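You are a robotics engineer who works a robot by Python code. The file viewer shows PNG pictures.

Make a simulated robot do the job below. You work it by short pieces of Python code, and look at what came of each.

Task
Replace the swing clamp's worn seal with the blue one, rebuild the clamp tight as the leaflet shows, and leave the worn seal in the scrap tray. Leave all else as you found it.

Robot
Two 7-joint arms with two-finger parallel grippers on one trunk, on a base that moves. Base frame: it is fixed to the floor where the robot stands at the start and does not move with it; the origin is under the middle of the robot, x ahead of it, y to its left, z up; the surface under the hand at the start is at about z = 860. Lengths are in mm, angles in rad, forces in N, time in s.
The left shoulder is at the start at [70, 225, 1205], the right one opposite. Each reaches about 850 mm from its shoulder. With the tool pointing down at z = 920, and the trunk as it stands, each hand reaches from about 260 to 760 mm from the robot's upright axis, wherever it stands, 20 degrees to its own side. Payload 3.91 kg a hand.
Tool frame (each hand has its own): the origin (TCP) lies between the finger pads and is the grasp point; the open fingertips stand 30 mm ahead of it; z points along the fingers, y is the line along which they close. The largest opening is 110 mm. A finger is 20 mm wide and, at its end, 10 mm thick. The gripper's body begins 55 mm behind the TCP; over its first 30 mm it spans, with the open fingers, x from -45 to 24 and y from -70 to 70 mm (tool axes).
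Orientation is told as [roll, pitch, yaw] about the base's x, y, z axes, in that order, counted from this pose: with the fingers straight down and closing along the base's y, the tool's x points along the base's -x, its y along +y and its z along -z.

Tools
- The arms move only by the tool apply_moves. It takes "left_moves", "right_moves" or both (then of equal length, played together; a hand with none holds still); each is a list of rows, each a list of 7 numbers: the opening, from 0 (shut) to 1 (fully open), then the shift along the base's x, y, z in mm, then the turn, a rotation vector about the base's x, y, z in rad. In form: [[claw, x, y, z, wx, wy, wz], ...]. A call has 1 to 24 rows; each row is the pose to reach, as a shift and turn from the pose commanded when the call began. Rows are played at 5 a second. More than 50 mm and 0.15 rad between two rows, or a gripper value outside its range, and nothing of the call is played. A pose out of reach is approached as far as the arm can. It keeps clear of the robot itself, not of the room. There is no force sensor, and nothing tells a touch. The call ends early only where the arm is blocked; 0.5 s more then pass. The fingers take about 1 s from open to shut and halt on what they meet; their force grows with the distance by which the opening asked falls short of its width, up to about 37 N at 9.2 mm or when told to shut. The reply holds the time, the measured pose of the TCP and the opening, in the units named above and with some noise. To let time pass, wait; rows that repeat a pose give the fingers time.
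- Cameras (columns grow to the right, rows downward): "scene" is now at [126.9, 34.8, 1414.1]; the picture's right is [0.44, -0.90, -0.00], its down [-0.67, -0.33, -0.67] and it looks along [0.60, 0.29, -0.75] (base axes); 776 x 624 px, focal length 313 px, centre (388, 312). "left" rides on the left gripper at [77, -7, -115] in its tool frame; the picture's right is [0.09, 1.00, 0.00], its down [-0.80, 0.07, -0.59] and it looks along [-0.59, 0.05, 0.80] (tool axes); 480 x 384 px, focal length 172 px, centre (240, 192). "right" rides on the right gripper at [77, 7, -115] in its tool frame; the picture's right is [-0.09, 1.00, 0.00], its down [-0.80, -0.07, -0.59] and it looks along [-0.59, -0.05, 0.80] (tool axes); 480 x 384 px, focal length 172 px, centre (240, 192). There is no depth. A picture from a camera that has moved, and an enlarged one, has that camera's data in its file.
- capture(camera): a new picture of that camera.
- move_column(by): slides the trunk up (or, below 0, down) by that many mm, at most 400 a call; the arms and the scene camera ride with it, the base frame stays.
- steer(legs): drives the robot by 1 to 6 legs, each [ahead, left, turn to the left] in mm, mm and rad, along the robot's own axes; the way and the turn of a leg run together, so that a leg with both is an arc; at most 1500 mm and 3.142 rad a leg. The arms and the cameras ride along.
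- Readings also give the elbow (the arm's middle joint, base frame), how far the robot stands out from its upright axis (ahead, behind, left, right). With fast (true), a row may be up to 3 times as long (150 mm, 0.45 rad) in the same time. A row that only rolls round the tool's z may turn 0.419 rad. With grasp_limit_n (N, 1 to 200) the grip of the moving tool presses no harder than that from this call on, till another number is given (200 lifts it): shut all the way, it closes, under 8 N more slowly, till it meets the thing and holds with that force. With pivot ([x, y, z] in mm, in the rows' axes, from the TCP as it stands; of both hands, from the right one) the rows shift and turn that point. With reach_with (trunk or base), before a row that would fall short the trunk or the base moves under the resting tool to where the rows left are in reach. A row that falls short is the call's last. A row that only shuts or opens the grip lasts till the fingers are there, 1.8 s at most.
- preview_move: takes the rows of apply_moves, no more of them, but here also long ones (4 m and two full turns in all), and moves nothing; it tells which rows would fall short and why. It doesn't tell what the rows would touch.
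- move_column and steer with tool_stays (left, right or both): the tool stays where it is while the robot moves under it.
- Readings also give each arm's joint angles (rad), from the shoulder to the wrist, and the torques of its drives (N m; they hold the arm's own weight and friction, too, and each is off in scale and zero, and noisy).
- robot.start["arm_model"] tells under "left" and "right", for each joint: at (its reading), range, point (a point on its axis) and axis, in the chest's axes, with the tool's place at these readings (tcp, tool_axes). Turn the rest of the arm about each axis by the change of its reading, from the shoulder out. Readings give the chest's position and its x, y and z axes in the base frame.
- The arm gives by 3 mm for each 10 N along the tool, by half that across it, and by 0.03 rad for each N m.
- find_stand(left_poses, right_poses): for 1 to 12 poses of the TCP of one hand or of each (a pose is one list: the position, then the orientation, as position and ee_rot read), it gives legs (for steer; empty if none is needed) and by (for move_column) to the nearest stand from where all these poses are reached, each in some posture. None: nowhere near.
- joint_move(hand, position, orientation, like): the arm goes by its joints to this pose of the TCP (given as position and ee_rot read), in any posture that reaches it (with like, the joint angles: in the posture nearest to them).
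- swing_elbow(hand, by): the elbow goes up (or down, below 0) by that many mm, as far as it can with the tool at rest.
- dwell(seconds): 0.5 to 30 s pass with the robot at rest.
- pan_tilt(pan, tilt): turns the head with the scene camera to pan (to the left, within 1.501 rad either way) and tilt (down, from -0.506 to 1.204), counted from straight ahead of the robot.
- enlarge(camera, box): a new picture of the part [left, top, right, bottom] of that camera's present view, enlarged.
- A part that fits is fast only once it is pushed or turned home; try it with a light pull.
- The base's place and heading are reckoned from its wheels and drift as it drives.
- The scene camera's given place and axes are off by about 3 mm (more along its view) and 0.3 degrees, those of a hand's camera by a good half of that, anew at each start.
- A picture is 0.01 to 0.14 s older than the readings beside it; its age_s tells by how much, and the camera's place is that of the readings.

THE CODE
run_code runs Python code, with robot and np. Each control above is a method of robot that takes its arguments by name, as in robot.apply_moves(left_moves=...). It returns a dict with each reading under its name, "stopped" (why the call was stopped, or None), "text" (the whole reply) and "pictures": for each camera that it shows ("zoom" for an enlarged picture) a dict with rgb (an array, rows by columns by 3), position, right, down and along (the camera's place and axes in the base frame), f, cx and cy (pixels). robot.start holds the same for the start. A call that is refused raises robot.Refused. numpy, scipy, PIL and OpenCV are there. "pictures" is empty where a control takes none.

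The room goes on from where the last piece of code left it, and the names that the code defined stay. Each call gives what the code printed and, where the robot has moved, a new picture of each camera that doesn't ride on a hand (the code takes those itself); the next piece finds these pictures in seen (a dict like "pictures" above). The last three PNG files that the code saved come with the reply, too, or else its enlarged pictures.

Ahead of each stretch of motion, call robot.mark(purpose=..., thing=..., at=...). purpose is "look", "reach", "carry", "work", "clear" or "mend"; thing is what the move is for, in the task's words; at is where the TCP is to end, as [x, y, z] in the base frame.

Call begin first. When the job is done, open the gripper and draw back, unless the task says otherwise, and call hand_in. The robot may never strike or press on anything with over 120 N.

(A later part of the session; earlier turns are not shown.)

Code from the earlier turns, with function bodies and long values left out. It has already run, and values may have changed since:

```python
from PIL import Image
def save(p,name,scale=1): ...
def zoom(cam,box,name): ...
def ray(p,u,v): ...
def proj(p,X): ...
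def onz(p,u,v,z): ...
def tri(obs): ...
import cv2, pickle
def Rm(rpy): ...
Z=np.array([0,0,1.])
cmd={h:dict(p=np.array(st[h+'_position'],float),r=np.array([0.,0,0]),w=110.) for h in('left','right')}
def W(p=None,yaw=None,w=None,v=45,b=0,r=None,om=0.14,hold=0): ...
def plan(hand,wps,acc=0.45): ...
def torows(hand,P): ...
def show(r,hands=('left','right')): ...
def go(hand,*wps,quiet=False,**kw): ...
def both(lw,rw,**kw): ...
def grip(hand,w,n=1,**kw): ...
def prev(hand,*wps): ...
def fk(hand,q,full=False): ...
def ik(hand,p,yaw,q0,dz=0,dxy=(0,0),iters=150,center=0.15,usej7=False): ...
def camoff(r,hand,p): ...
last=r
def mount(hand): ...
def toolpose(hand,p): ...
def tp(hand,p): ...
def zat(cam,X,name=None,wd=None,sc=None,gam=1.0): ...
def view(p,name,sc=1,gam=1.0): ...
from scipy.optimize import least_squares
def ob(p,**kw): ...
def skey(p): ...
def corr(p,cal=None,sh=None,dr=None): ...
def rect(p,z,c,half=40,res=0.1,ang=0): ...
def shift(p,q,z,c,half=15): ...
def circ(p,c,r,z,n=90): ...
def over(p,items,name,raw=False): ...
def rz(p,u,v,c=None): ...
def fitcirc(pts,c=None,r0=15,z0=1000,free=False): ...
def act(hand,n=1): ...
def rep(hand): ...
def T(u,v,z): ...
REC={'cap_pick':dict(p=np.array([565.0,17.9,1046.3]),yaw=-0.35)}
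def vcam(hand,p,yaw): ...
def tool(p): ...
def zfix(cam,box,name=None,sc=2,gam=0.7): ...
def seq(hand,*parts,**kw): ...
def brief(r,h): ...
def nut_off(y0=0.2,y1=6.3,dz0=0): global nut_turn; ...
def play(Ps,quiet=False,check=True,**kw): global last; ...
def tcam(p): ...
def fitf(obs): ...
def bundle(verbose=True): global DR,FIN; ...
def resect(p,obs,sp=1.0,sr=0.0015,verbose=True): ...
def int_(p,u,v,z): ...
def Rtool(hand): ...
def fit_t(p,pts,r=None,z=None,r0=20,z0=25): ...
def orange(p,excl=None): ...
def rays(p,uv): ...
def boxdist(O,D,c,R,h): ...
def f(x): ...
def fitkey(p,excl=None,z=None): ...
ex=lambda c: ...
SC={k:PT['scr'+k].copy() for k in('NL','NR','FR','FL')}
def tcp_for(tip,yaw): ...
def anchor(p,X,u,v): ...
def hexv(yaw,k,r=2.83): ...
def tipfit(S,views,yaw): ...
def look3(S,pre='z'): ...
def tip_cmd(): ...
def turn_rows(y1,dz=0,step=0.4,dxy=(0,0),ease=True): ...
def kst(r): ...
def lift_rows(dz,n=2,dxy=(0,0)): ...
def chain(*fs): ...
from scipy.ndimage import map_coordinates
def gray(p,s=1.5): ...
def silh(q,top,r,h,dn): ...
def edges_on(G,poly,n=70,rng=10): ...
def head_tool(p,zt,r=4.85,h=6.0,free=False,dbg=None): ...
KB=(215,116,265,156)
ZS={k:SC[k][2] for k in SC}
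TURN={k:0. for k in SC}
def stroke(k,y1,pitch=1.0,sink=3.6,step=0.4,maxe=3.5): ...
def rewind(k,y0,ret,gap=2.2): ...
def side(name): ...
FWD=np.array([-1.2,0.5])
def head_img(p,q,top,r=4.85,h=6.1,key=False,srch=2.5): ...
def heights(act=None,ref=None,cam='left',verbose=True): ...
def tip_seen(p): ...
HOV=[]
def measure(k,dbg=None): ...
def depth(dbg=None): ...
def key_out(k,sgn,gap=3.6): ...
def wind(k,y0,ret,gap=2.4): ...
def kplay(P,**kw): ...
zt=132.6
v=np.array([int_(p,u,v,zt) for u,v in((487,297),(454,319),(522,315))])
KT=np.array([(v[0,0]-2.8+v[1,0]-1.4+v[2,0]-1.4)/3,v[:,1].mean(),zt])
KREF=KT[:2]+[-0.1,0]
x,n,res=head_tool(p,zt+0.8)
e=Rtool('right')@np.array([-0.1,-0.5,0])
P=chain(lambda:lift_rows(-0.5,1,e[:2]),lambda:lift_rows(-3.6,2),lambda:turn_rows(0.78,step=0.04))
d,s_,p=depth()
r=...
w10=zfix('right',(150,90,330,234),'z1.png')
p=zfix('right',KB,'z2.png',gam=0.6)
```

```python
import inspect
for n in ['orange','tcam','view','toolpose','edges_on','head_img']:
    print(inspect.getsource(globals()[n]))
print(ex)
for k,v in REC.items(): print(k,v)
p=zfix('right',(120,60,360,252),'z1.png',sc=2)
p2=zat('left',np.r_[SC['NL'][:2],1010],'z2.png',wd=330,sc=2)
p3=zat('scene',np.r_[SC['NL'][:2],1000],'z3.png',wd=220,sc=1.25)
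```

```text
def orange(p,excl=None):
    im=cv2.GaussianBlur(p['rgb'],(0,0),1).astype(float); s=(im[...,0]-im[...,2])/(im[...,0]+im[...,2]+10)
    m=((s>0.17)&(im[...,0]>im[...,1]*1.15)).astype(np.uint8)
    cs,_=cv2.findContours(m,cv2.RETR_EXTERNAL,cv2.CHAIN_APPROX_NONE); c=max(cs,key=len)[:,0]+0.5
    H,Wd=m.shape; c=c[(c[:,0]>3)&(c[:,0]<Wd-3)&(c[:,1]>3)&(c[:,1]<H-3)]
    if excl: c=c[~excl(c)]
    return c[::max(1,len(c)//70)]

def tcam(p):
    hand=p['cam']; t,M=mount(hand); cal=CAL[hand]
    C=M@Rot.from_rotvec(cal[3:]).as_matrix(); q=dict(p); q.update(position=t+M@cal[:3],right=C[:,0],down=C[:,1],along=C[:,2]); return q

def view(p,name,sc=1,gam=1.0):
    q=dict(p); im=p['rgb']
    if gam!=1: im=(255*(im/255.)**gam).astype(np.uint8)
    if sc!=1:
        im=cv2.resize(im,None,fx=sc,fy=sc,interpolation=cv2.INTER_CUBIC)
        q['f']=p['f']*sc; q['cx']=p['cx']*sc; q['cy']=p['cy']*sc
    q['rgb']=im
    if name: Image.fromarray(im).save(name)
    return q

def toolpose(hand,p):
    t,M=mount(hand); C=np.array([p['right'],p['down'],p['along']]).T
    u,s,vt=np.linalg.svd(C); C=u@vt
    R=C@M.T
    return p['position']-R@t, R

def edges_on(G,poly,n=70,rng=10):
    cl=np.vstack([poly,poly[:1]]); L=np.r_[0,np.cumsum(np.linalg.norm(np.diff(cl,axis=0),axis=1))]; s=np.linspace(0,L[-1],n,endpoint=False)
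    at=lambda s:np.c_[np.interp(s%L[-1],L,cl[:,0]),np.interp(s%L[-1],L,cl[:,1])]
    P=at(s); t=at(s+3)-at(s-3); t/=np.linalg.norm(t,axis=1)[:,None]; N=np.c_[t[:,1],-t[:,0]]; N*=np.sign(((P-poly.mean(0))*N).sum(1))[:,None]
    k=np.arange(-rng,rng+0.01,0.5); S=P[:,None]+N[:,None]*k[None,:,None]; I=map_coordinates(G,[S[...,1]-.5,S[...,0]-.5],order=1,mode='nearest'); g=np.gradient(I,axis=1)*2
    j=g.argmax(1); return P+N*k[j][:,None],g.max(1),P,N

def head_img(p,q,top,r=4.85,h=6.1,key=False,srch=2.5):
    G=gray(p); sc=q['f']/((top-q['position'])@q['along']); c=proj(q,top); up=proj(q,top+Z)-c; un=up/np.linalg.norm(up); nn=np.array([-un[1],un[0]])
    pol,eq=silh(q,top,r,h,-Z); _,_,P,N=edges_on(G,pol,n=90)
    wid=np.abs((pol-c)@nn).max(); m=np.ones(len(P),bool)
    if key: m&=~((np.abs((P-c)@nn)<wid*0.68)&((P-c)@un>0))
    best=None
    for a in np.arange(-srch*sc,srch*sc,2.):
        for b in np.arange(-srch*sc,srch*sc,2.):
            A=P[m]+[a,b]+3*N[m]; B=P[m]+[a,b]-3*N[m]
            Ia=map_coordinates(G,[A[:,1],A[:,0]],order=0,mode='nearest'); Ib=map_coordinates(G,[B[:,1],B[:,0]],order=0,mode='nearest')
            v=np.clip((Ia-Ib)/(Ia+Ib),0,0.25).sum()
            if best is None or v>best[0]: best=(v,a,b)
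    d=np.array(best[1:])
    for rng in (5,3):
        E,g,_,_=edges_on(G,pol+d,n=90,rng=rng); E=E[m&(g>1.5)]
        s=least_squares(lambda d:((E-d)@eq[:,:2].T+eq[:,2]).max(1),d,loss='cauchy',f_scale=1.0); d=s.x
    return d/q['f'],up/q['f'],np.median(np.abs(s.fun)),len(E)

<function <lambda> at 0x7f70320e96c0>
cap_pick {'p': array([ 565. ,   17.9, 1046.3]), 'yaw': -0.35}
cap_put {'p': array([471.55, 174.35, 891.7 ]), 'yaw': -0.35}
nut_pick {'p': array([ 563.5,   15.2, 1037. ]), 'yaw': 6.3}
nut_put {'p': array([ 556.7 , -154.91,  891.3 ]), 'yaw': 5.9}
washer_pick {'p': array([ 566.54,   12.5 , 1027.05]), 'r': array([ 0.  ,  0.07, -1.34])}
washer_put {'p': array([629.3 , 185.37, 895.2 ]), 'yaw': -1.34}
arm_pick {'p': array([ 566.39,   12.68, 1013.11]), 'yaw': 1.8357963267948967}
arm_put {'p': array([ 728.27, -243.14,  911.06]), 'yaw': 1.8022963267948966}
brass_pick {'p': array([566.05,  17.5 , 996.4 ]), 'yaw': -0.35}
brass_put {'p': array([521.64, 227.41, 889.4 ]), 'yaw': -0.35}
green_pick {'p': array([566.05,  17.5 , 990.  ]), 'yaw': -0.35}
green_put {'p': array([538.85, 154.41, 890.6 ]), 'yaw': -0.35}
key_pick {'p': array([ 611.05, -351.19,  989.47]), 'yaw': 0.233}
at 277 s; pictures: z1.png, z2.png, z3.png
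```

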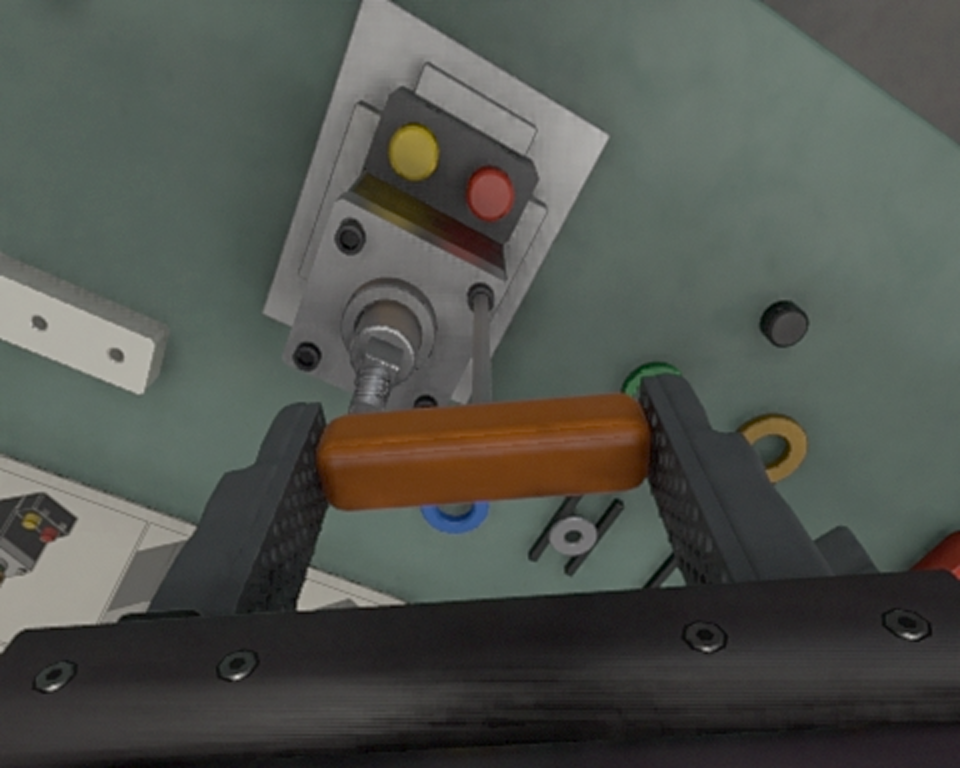

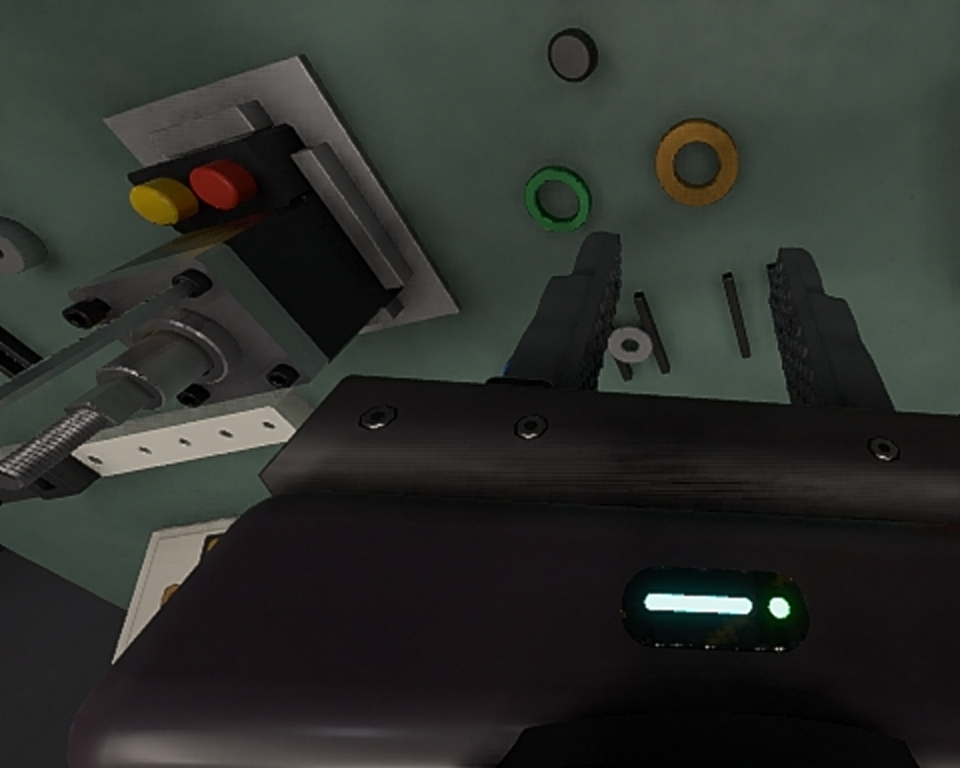

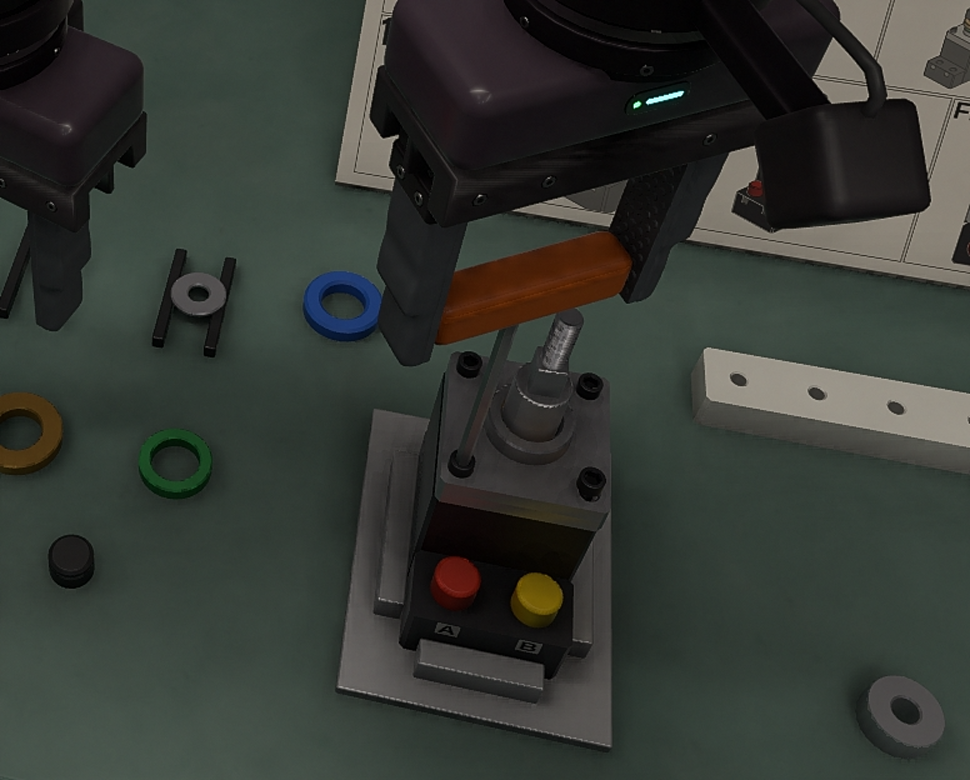

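```python
robot.mark(purpose='mend',thing='hex key',at=[534.6,34.3,1064.6])
r=kplay(lift_rows(-14,4)); kst(r)
p=zfix('right',(150,90,330,234),'z1.png')
for z in (4,8): print(fitkey(p,ex,z=z))
rep('right')
```

```text
t 277.8 yaw 0.78 d [0.2 0.6 0. ] rp [0.001, 0.004] dyaw 0.003 w 71.9 tq [12.7, 2.48, 5.69, -3.11, 0.07, -0.06, -0.18] j7 2.36
(array([-1.32,  0.7 ,  4.32, -0.  , -0.  , -0.  ]), np.float64(0.08288390995831908))
(array([-1.99, -1.  ,  5.34, -0.  ,  0.  , -0.  ]), np.float64(0.11418630017143777))
right cam-TCP [ 534.69   35.86 1065.01] minus cmd [0.11 1.57 0.42] rp [0.7 3.8] dyaw 4.8
at 278 s; pictures: scene, z1.png
```

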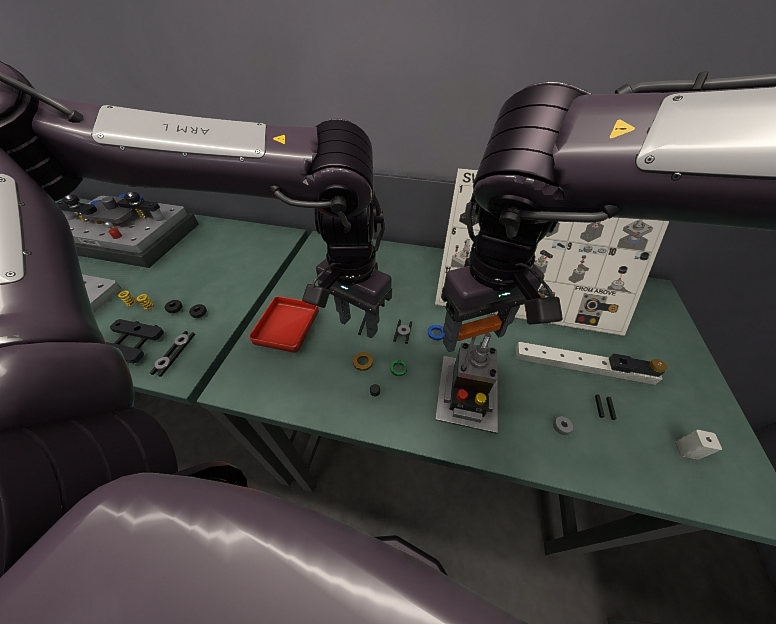

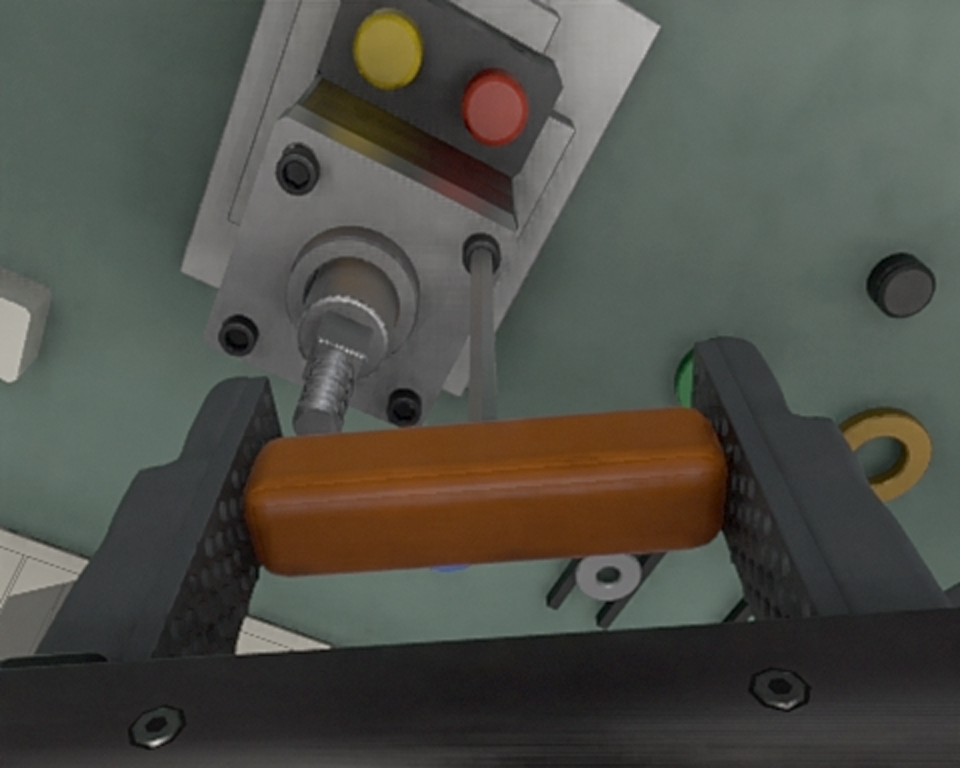

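```python
r=grip('right',0,n=2,grasp_limit_n=200,quiet=True); kst(r)
p=zfix('right',(150,90,330,234))
print(fitkey(p,None,z=4.3), fitkey(p,ex,z=4.3))
KT=np.array([-1.97,0.07,113.0])
p0=robot.capture(camera='right')['pictures']['right']; p0['cam']='right'
print(proj(tcam(p0),KT), proj(tcam(p0),[-1.97,0.07,132.6]))
u,v=proj(tcam(p0),KT); KB=(215,int(round(v))-22,265,int(round(v))+18); print(KB)
p=zfix('right',KB,'z1.png',gam=0.6)
for zt in (109.3,109.9,110.5):
    print(zt,head_tool(p,zt,dbg='z2.png'))
rep('right')
```

```text
t 278.5 yaw 0.78 d [-0.3  0.1 -0.2] rp [-0.002, -0.002] dyaw 0.007 w 71.3 tq [13.71, 2.78, 5.78, -3.95, -0.24, -0.15, -0.26] j7 2.365
(array([-0.22,  0.16,  2.51,  0.  , -0.01,  0.  ]), np.float64(0.2574342043117451)) (array([-1.48, -0.17,  4.35, -0.  , -0.  ,  0.  ]), np.float64(0.06746132094656379))
[240.55 138.15] [240.51 133.46]
(215, 116, 265, 156)
109.3 (array([-1.44, -0.12,  4.85,  6.  ]), 57, np.float64(0.46002695038799857))
109.9 (array([-1.64, -0.13,  4.85,  6.  ]), 57, np.float64(0.44932984303608237))
110.5 (array([-1.83, -0.14,  4.85,  6.  ]), 57, np.float64(0.4986820488964554))
right cam-TCP [ 535.16   34.21 1064.52] minus cmd [ 0.58 -0.07 -0.07] rp [-2.8 -2.6] dyaw 3.5
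at 279 s; pictures: scene, z1.png, z2.png
```

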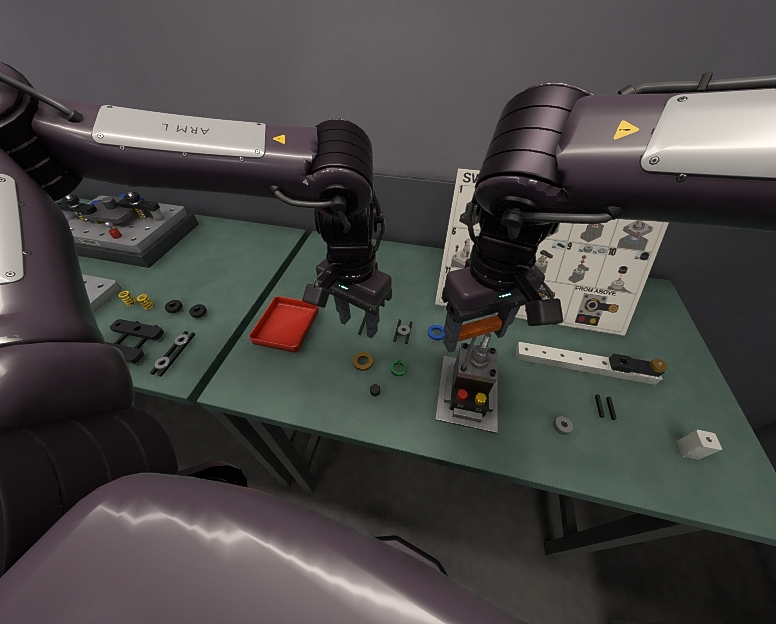

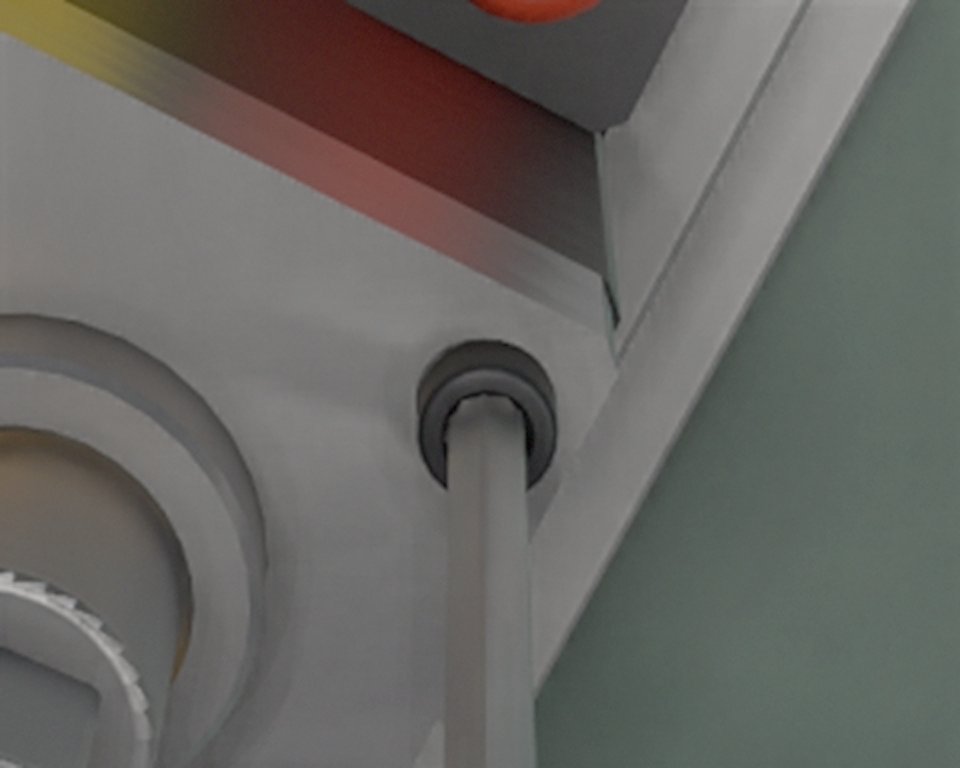

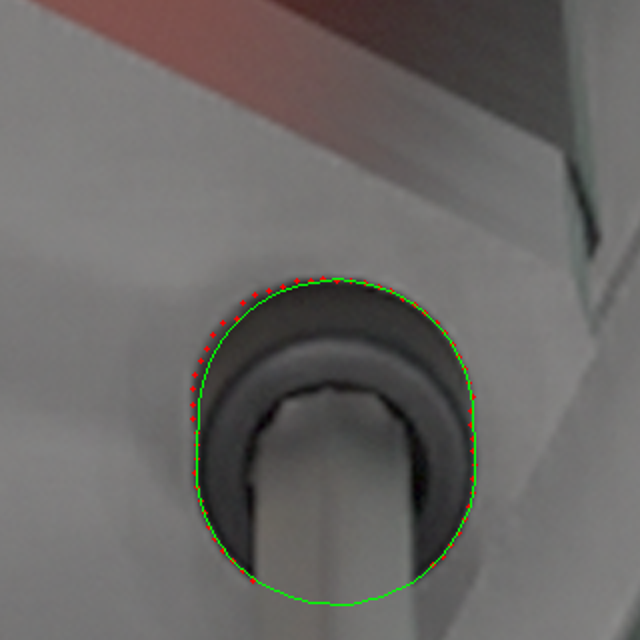

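```python
KT=np.array([-1.6,-0.13,113.1]); KREF=np.array([-1.70,-0.13])
def depth(dbg=None):
    p=zfix('right',KB,gam=0.6); x,n,res=head_tool(p,KT[2]-3,dbg=dbg)
    return 3.0-(x[0]-KREF[0])/0.35,x[1]-KREF[1],p
def hz():
    p=zfix('right',(150,90,330,234)); x,e=fitkey(p,ex,z=KT[2]-108.8); return x[:3].round(2),round(e,3)
print(tip_cmd(), SC['NL']-tip_cmd())
k='NL'; y0=cmd['right']['r'][2]; y1=5.99
robot.mark(purpose='work',thing='cover screw, with the hex key',at=[float(v) for v in tcp_for(np.r_[SC[k][:2],952.3],y1)])
Q=turn_rows(y1,dz=0.7); sh=SC[k][:2]-FWD-tip_cmd()[:2]; print(sh); Q[:,:2]+=np.outer(np.clip((np.abs(Q[:,5]-y0)-0.3)/1.5,0,1),sh)
r=kplay(Q); kst(r); TURN[k]+=y1-y0
d,s,p=depth('z1.png'); print(d,s,hz())
h=heights('NL')
```

```text
[535.81  35.32 951.48] [-0.27 -0.34  3.7 ]
[ 0.93 -0.84]
t 282.0 yaw 5.99 d [-0.9  1.3  0.5] rp [-0.004, -0.002] dyaw 0.007 w 71.2 tq [11.27, 5.45, 2.09, -4.98, -0.02, -0.09, -0.21] j7 -2.503
2.888775422150946 -0.0027834878140974295 (array([-1.96, -0.11,  5.09]), np.float64(0.074))
   NL: up 0.58 (lat -0.23 fit 0.5/70)   NR: up 3.74 (lat 0.34 fit 0.5/75)   FR: up 0.11 (lat -0.09 fit 0.5/72)   FL: up -0.03 (lat 0.02 fit 0.5/90)
at 282 s; pictures: scene, z1.png
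```

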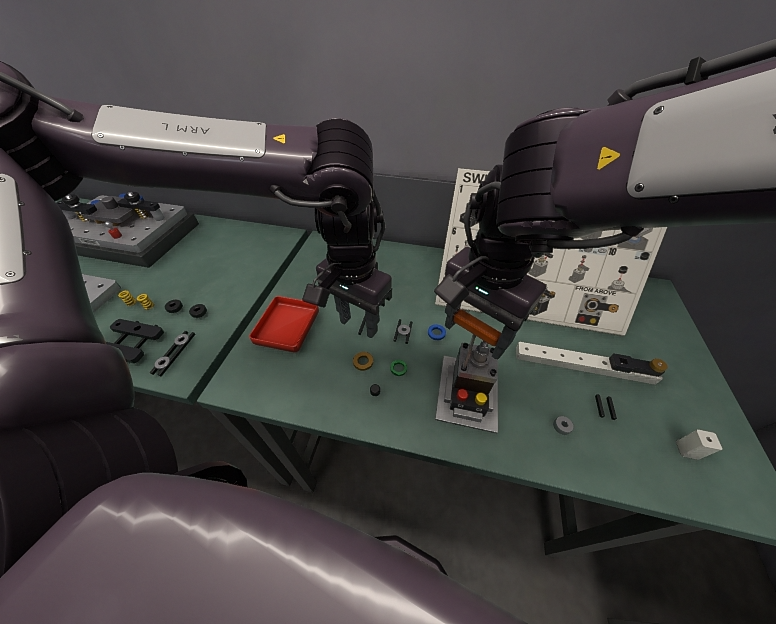

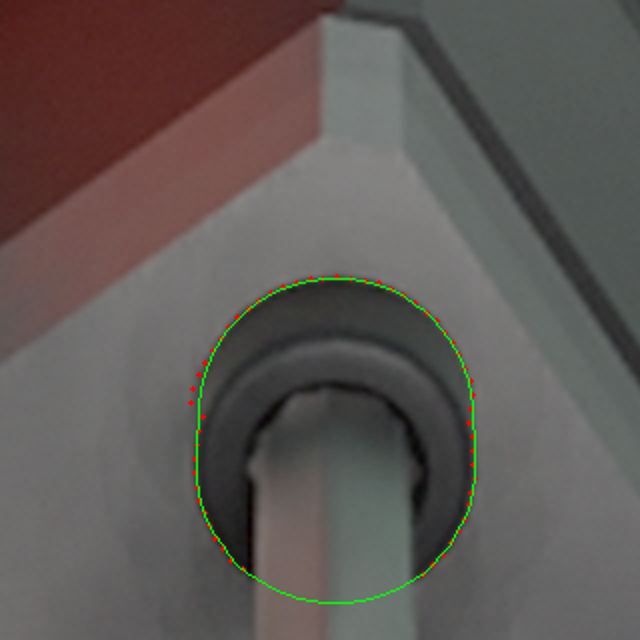

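```python
def key_out(k,sgn,gap=3.6):
    y=cmd['right']['r'][2]
    P=chain(lambda:turn_rows(y-sgn*0.05),lambda:lift_rows(ZS[k]+gap-tip_cmd()[2],2))
    r=kplay(P); P_,R=act('right'); dz=(P_[2]+r['right_position'][2])/2-cmd['right']['p'][2]
    if dz<-2.2: kst(r); raise RuntimeError('key may be stuck')
    return dz
def wind(k,y0,ret,gap=2.4):
    t=tip_cmd(); P=turn_rows(y0,dxy=SC[k][:2]-ret-t[:2]); n=len(P)
    P[:,2]+=(ZS[k]+gap-t[2])*np.clip((np.arange(n)+1-(n-3))/3,0,1)
    return kplay(P)
ZS['NL']=SC['NL'][2]+0.58
print(key_out('NL',1)); p=zfix('right',KB,'z1.png',gam=0.6); print(tip_seen(p),hz())
r=wind('NL',0.70,np.array([-0.8,0.])); kst(r)
p=zfix('right',KB,'z2.png',gam=0.6); print(tip_seen(p),hz())
```

```text
-0.8721181277951473
(array([-0.08,  0.06]), np.float32(35.0)) (array([-1.88,  0.06,  4.97]), np.float64(0.068))
t 286.5 yaw 0.7 d [-1.3 -0.6 -1.1] rp [0.001, 0.001] dyaw 0.003 w 71.2 tq [14.72, 3.12, 6.68, -4.14, -0.18, -0.13, -0.3] j7 2.423
(array([-0.07, -0.01]), np.float32(34.492844)) (array([-1.49,  1.  ,  4.41]), np.float64(0.065))
at 287 s; pictures: scene, z1.png, z2.png
```

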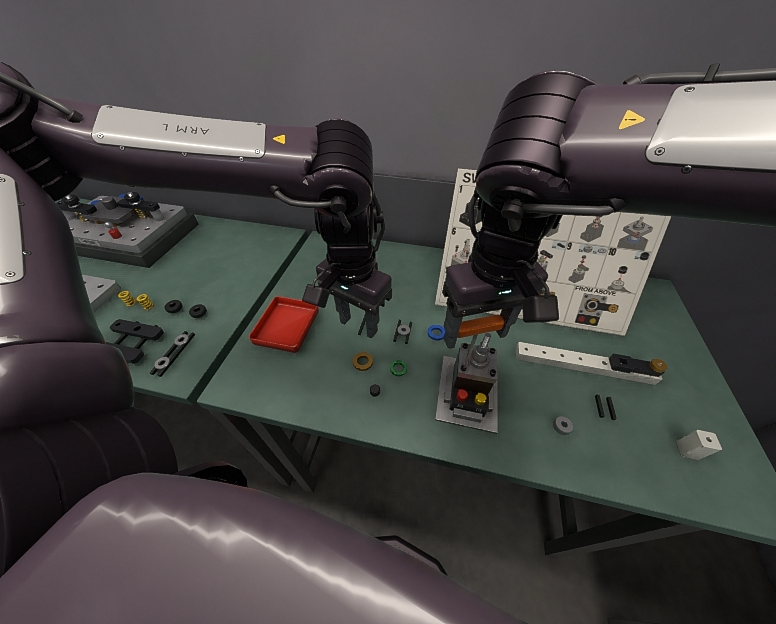

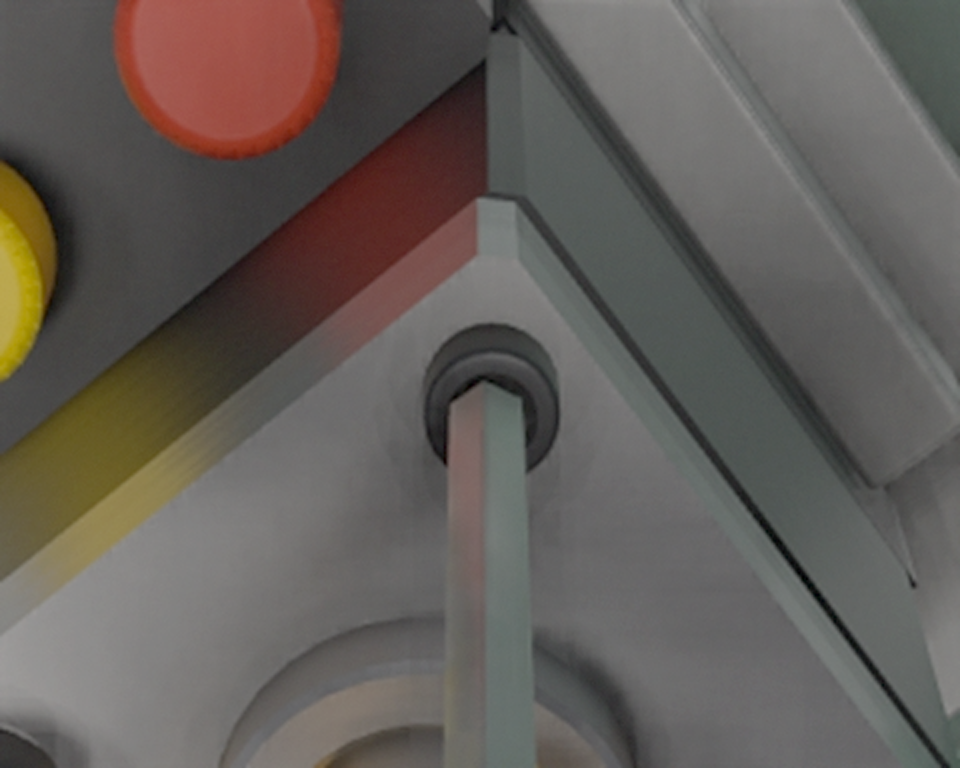

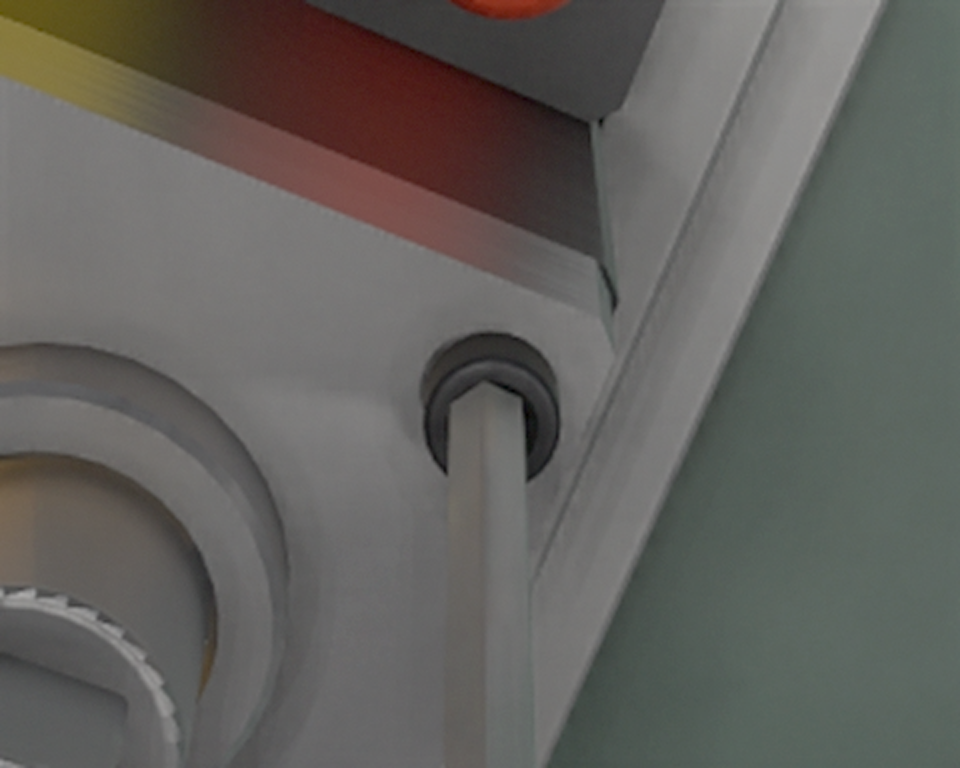

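```python
def stroke(k,y1,pitch=1.0,sink=3.6,step=0.4,maxe=3.5):
    e,gap,n,res,p=measure(k); t0=tip_cmd(); off=(SC[k]-e-t0)[:2]
    print(k,'hover: correction',e[:2],'gap',round(gap,1),'fit',n,round(res,2),'actual-cmd',off)
    if n<25 or res>1.2 or np.linalg.norm(e)>maxe: view(p,'z1.png'); raise RuntimeError('check fit')
    y0=cmd['right']['r'][2]; rise=pitch*(y1-y0)/2/np.pi
    P=chain(lambda:lift_rows(-max(gap-1.2,0),1,e[:2]),lambda:lift_rows(-0.6,1),lambda:lift_rows(ZS[k]-sink-tip_cmd()[2],2))
    c0=dict(cmd['right']); s=P[-1]; cmd['right']=dict(p=s[:3].copy(),r=s[3:6].copy(),w=0.)
    Q=turn_rows(y1,dz=rise,step=step); sh=SC[k][:2]-FWD-tip_cmd()[:2]; Q[:,:2]+=np.outer(np.clip((np.abs(Q[:,5]-y0)-0.3)/1.5,0,1),sh); cmd['right']=c0
    r=kplay(np.vstack([P,Q])); dy=kst(r)
    d,dyy,p=depth(); print('   depth',round(d,1),'side',round(dyy,2))
    return off,rise,d,dy
RET=np.array([-0.8,0.]); FWD=np.array([-1.1,0.7])
def undo(k,n,first_wind=True):
    global RET
    for i in range(n):
        if i>0 or first_wind: key_out(k,1); wind(k,0.70,RET)
        off,rise,d,dy=stroke(k,5.99); RET=0.5*RET+0.5*off; TURN[k]+=5.236
        z0=ZS[k]; ZS[k]+=rise; h=heights(k); ZS[k]=0.5*h[k]+0.5*ZS[k] if abs(h[k]-ZS[k])<0.5 else h[k]
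        if d<2.0 or h[k]-z0<0.3: print('look'); break
undo('NL',3,first_wind=False); print(ZS,TURN)
```

```text
NL hover: correction [0.73 0.91] gap 2.1 fit 56 0.45 actual-cmd [-1.53 -0.91]
t 290.7 yaw 5.99 d [-0.2  1.9 -0.4] rp [-0.001, -0.001] dyaw 0.006 w 71.2 tq [11.95, 4.41, 1.99, -5.03, -0.25, 0.06, -0.24] j7 -2.484
   depth 2.8 side -0.01
   NL: up 1.43 (lat -0.23 fit 0.5/70)   NR: up 3.74 (lat 0.35 fit 0.5/75)   FR: up 0.10 (lat -0.09 fit 0.6/73)   FL: up 0.00 (lat 0.00 fit 0.5/90)
NL hover: correction [ 0.19 -0.09] gap 2.3 fit 54 0.47 actual-cmd [-1.36 -0.36]
t 299.6 yaw 5.99 d [-1.   0.4  0.4] rp [0.001, -0.003] dyaw 0.003 w 71.2 tq [12.36, 3.94, 2.05, -5.53, -0.53, 0.1, -0.22] j7 -2.512
   depth 2.6 side 0.01
   NL: up 1.42 (lat -0.22 fit 1.1/61)   NR: up 3.74 (lat 0.34 fit 0.4/76)   FR: up 0.09 (lat -0.09 fit 0.5/72)   FL: up 0.00 (lat 0.00 fit 0.5/90)
look
{'NL': np.float64(956.6055625859814), 'NR': np.float64(958.8366263755257), 'FR': np.float64(955.1580553083646), 'FL': np.float64(955.1974391336985)} {'NL': np.float64(15.681999999999999), 'NR': 30.770000000000003, 'FR': 0.0, 'FL': 0.0}
at 300 s; pictures: scene, 641_zoom.png, 643_zoom.png, 645_zoom.png
```

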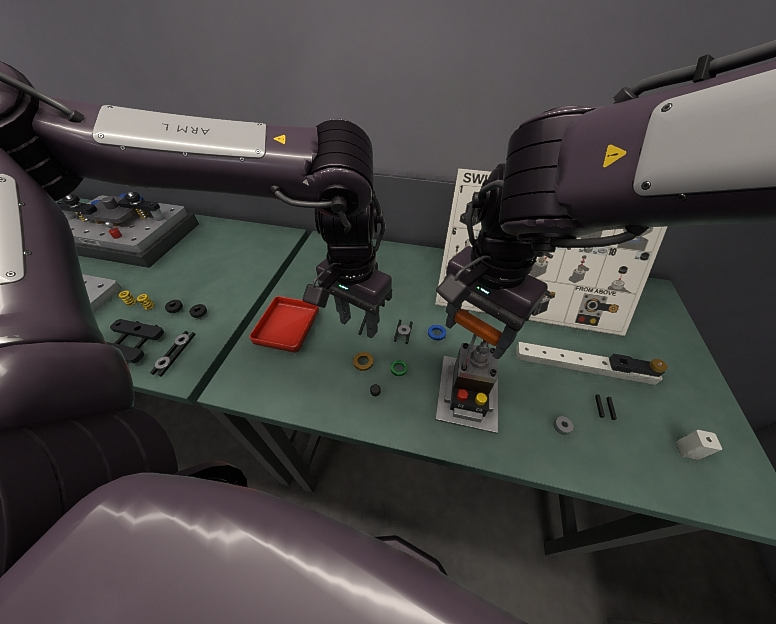

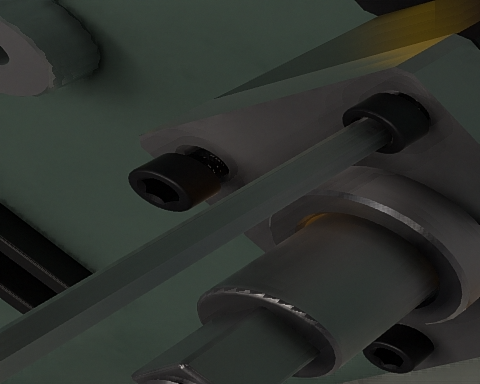

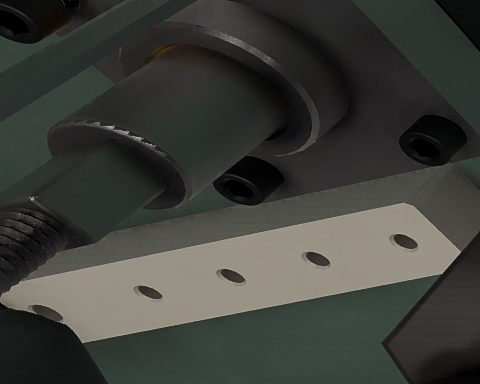

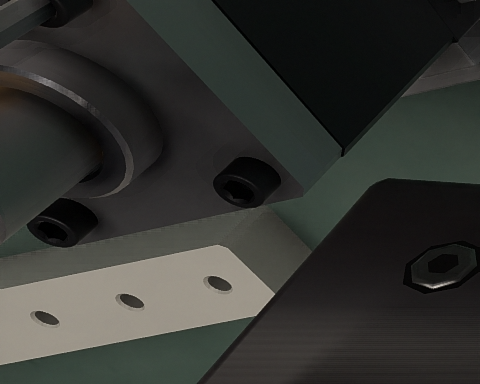

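```python
top=np.r_[SC['NL'][:2],957.4]
p=zat('left',top,wd=80,sc=2,gam=0.6); q=corr(p,sh=np.zeros(6))
pr=zat('left',np.r_[SC['FL'][:2],ZS['FL']],wd=80,sc=2,gam=0.6); qr=corr(pr,sh=np.zeros(6)); d0=head_img(pr,qr,np.r_[SC['FL'][:2],ZS['FL']],srch=3.5)[0]
im=p['rgb'].copy()
for zz,c in ((956.6,(255,0,0)),(957.45,(0,255,0))):
    pol,_=silh(q,np.r_[SC['NL'][:2],zz],4.85,6.1,-Z); cv2.polylines(im,[(pol+d0*q['f']).round().astype(np.int32)],True,c,1)
Image.fromarray(np.hstack([p['rgb'][234:534,330:630],im[234:534,330:630]])).resize((1200,600)).save('z1.png')
```

```text
at 300 s; pictures: z1.png
```

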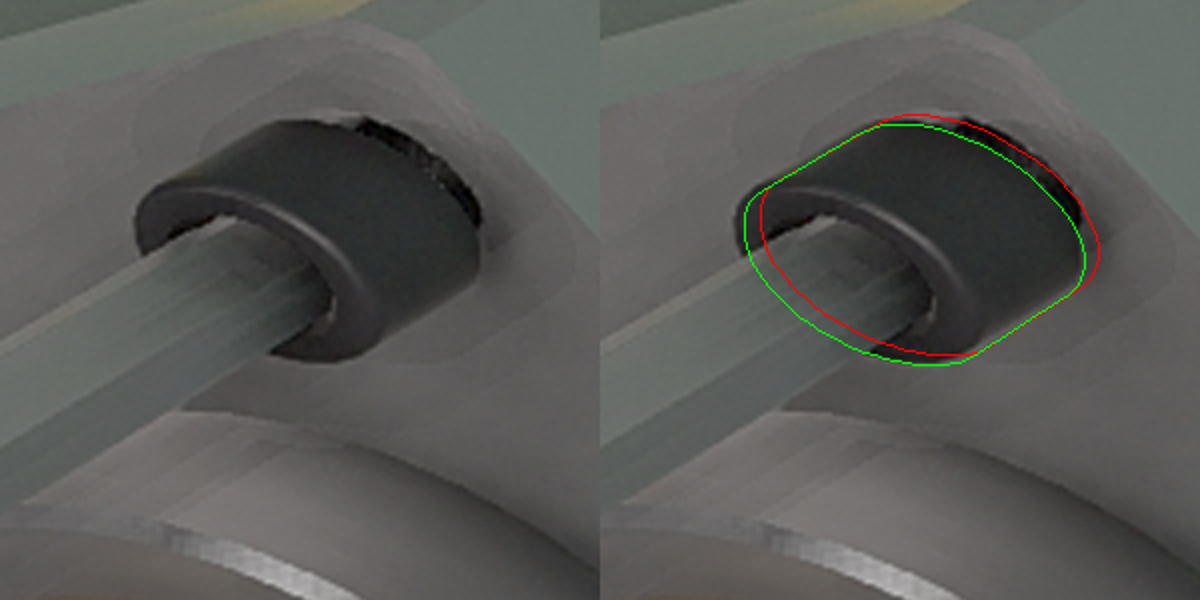

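```python
def head_img(p,q,top,r=4.85,h=6.1,key=False,srch=2.5):
    G=gray(p); sc=q['f']/((top-q['position'])@q['along']); c=proj(q,top); up=proj(q,top+Z)-c; un=up/np.linalg.norm(up); nn=np.array([-un[1],un[0]])
    pol,eq=silh(q,top,r,h,-Z); _,_,P,N=edges_on(G,pol,n=120)
    wid=np.abs((pol-c)@nn).max(); m=np.ones(len(P),bool)
    if key: m&=~((np.abs((P-c)@nn)<wid*0.62)&((P-c)@un>0))
    if top[2]>956.3: m&=~((np.abs((P-c)@nn)<wid*0.72)&((P-c)@un<0))
    best=None
    for a in np.arange(-srch*sc,srch*sc,2.):
        for b in np.arange(-srch*sc,srch*sc,2.):
            A=P[m]+[a,b]+3*N[m]; B=P[m]+[a,b]-3*N[m]
            Ia=map_coordinates(G,[A[:,1],A[:,0]],order=0,mode='nearest'); Ib=map_coordinates(G,[B[:,1],B[:,0]],order=0,mode='nearest')
            v=np.clip((Ia-Ib)/(Ia+Ib),0,0.25).sum()
            if best is None or v>best[0]: best=(v,a,b)
    d=np.array(best[1:])
    for rng in (5,3):
        E,g,_,_=edges_on(G,pol+d,n=120,rng=rng); E=E[m&(g>1.5)]
        s=least_squares(lambda d:((E-d)@eq[:,:2].T+eq[:,2]).max(1),d,loss='cauchy',f_scale=1.0); d=s.x
    return d/q['f'],up/q['f'],np.median(np.abs(s.fun)),len(E)
ZS['NL']=957.45
h=heights('NL')
if abs(h['NL']-957.5)<0.5:
    undo('NL',2); print(ZS,TURN)
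```

```text
NL: up 2.53 (lat -0.24 fit 0.5/69)   NR: up 3.74 (lat 0.35 fit 0.5/92)   FR: up 0.08 (lat -0.08 fit 0.5/95)   FL: up -0.02 (lat 0.02 fit 0.4/120)
NL hover: correction [ 0.36 -0.25] gap 1.7 fit 53 0.55 actual-cmd [-1.62 -0.15]
t 308.1 yaw 5.99 d [-0.2  0.8  0.5] rp [0.002, -0.002] dyaw 0.008 w 71.2 tq [12.02, 4.21, 2.54, -5.44, -0.07, 0.18, -0.31] j7 -2.51
   depth 2.5 side 0.0
   NL: up 3.32 (lat -0.23 fit 0.5/69)   NR: up 3.74 (lat 0.35 fit 0.5/92)   FR: up 0.10 (lat -0.09 fit 0.5/97)   FL: up -0.02 (lat 0.02 fit 0.4/120)
NL hover: correction [0.24 0.65] gap 2.5 fit 52 0.58 actual-cmd [-1.68 -0.93]
t 316.8 yaw 5.99 d [-0.4  1.   0.6] rp [0.002, -0.003] dyaw 0.005 w 71.2 tq [11.92, 4.1, 2.44, -5.13, -0.07, 0.0, -0.24] j7 -2.515
   depth 2.4 side 0.02
   NL: up 4.12 (lat -0.21 fit 0.6/69)   NR: up 3.73 (lat 0.33 fit 0.5/92)   FR: up 0.07 (lat -0.09 fit 0.5/95)   FL: up -0.05 (lat 0.05 fit 0.5/120)
{'NL': np.float64(959.2709858202904), 'NR': np.float64(958.8366263755257), 'FR': np.float64(955.1580553083646), 'FL': np.float64(955.1974391336985)} {'NL': np.float64(26.154), 'NR': 30.770000000000003, 'FR': 0.0, 'FL': 0.0}
at 317 s; pictures: scene, 688_zoom.png, 690_zoom.png, 692_zoom.png
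```

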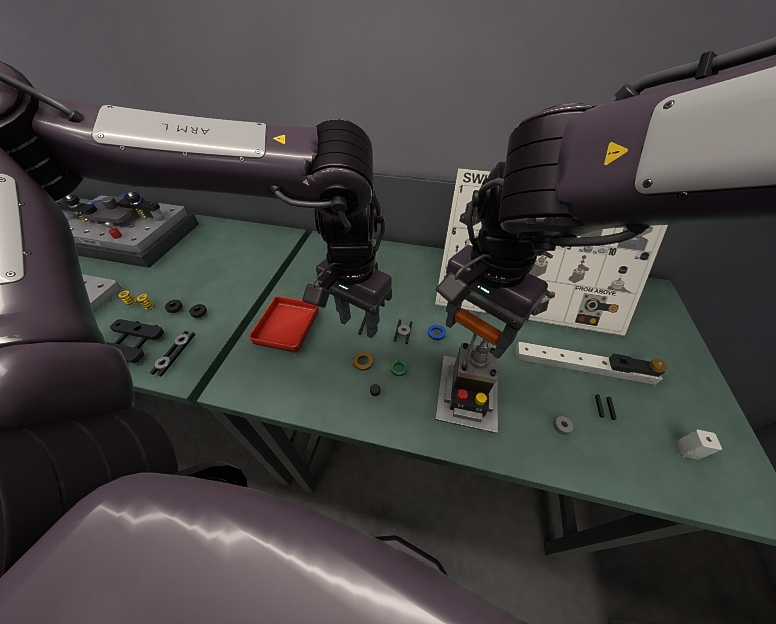

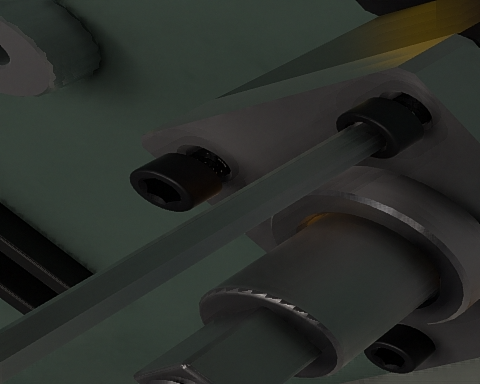

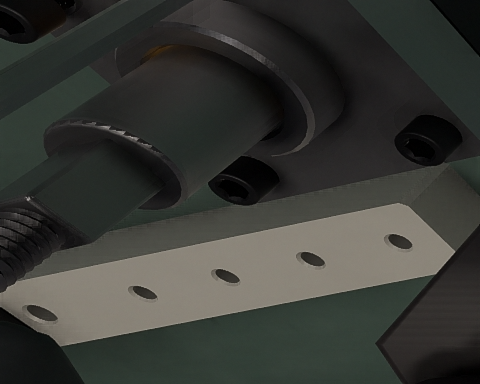

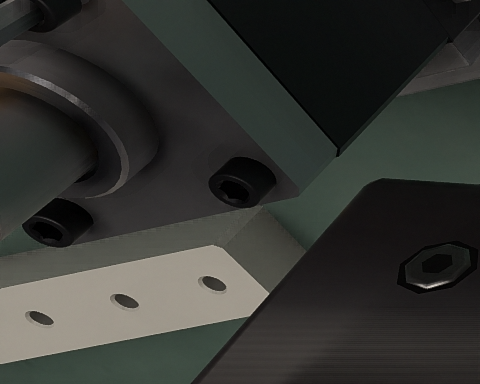

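```python
print(key_out('NL',1,gap=4.0)); kst(last)
p=zfix('right',KB,'z1.png',gam=0.6); print(tip_seen(p),hz())
h=heights('NL')
p2=zat('left',np.r_[SC['NL'][:2],957],'z2.png',wd=60,sc=2,gam=0.6)
```

```text
-0.710093729188884
t 317.8 yaw 5.94 d [-2.6  0.5 -0.6] rp [0.001, -0.002] dyaw 0.001 w 71.2 tq [12.75, 4.62, 2.91, -6.4, -0.17, -0.03, -0.23] j7 -2.471
(array([0.13, 0.08]), np.float32(33.094833)) (array([-1.8 ,  0.37,  5.02]), np.float64(0.069))
   NL: up 4.35 (lat -0.61 fit 0.5/69)   NR: up 3.74 (lat 0.35 fit 0.5/92)   FR: up 0.11 (lat -0.11 fit 0.5/95)   FL: up 0.00 (lat 0.00 fit 0.5/120)
at 318 s; pictures: scene, z1.png, z2.png
```

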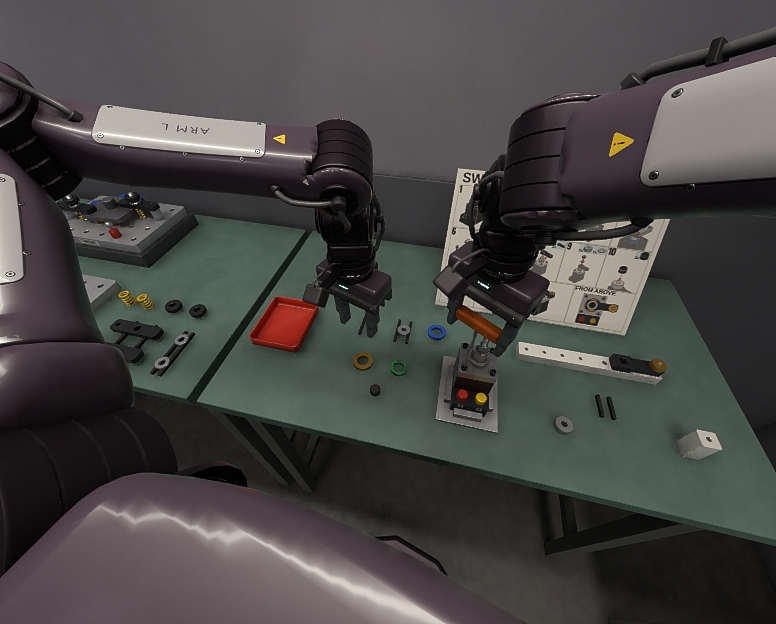

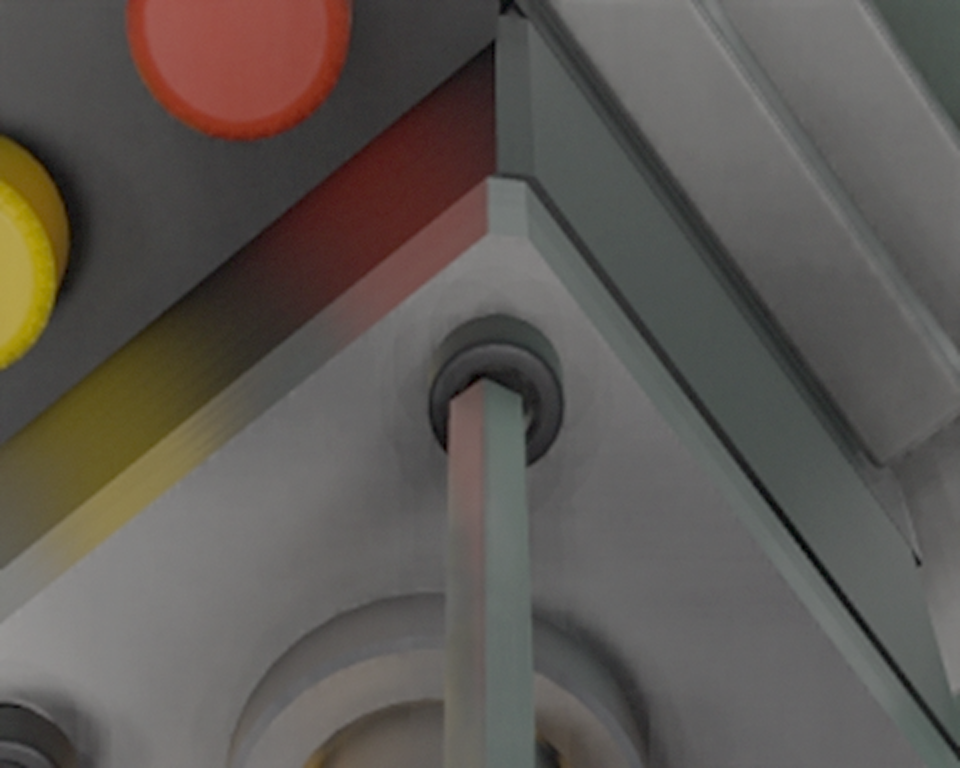

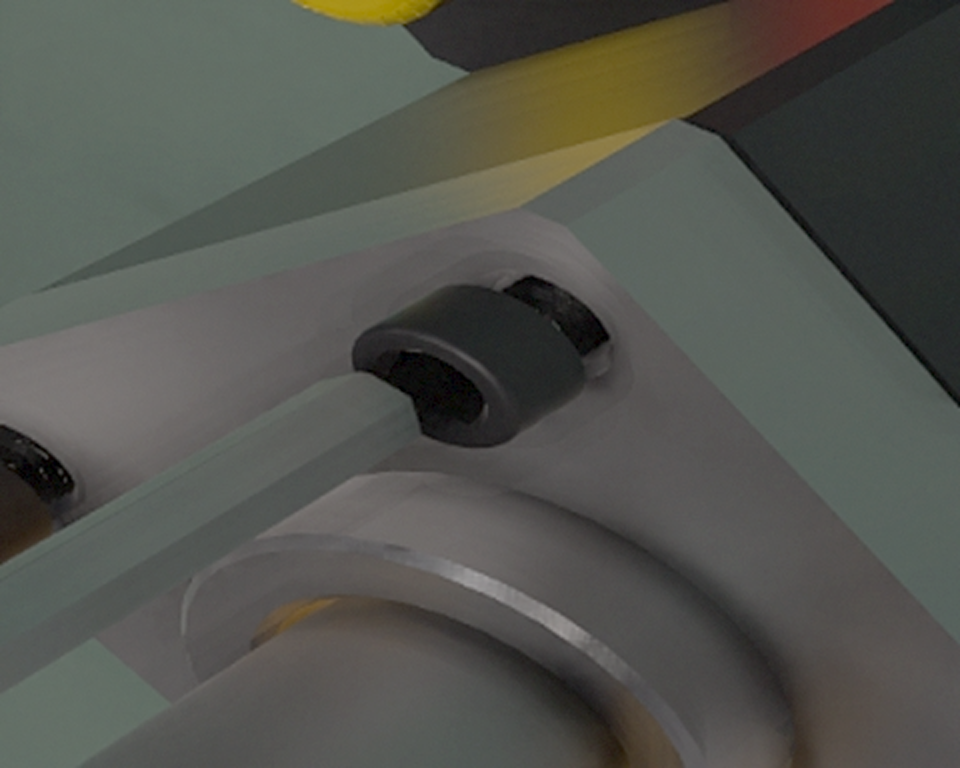

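```python
ZS['NL']=SC['NL'][2]+4.1
def hop(k,y0,ret,zc=965.,gap=2.6):
    t=tip_cmd(); P=turn_rows(y0,dxy=SC[k][:2]-ret-t[:2],step=0.38); n=len(P)
    s=(np.arange(n)+1.)/n; z=np.interp(s,[0,0.15,0.8,1],[t[2],max(zc,t[2]),max(zc,t[2]),ZS[k]+gap])
    # cross over in the first three quarters, then come down
    f=np.clip((s-0.08)/0.7,0,1); f=f*f*(3-2*f); d=SC[k][:2]-ret-t[:2]
    for i in range(n): P[i,:3]=tcp_for(np.r_[t[:2]+f[i]*d,z[i]],P[i,5])
    return kplay(P)
k='FL'
robot.mark(purpose='work',thing='cover screw, with the hex key',at=[float(v) for v in tcp_for(np.r_[SC[k][:2],952.3],5.99)])
r=hop(k,0.70,RET); kst(r)
e,gap,n,res,p=measure(k,dbg='z2.png'); view(p,'z1.png'); print(e,gap,n,res,tip_seen(p))
```

```text
(fast rows)
t 321.1 yaw 0.7 d [-1.3  0.8 -1.7] rp [0.0, 0.005] dyaw 0.004 w 71.2 tq [16.01, 4.07, 6.11, -4.52, -0.2, -0.2, -0.21] j7 2.272
[-0.08 -0.08  0.  ] 1.524786748252069 56 0.45010350229765095 (array([0.14, 0.01]), np.float32(32.09578))
at 321 s; pictures: scene, z2.png, z1.png
```

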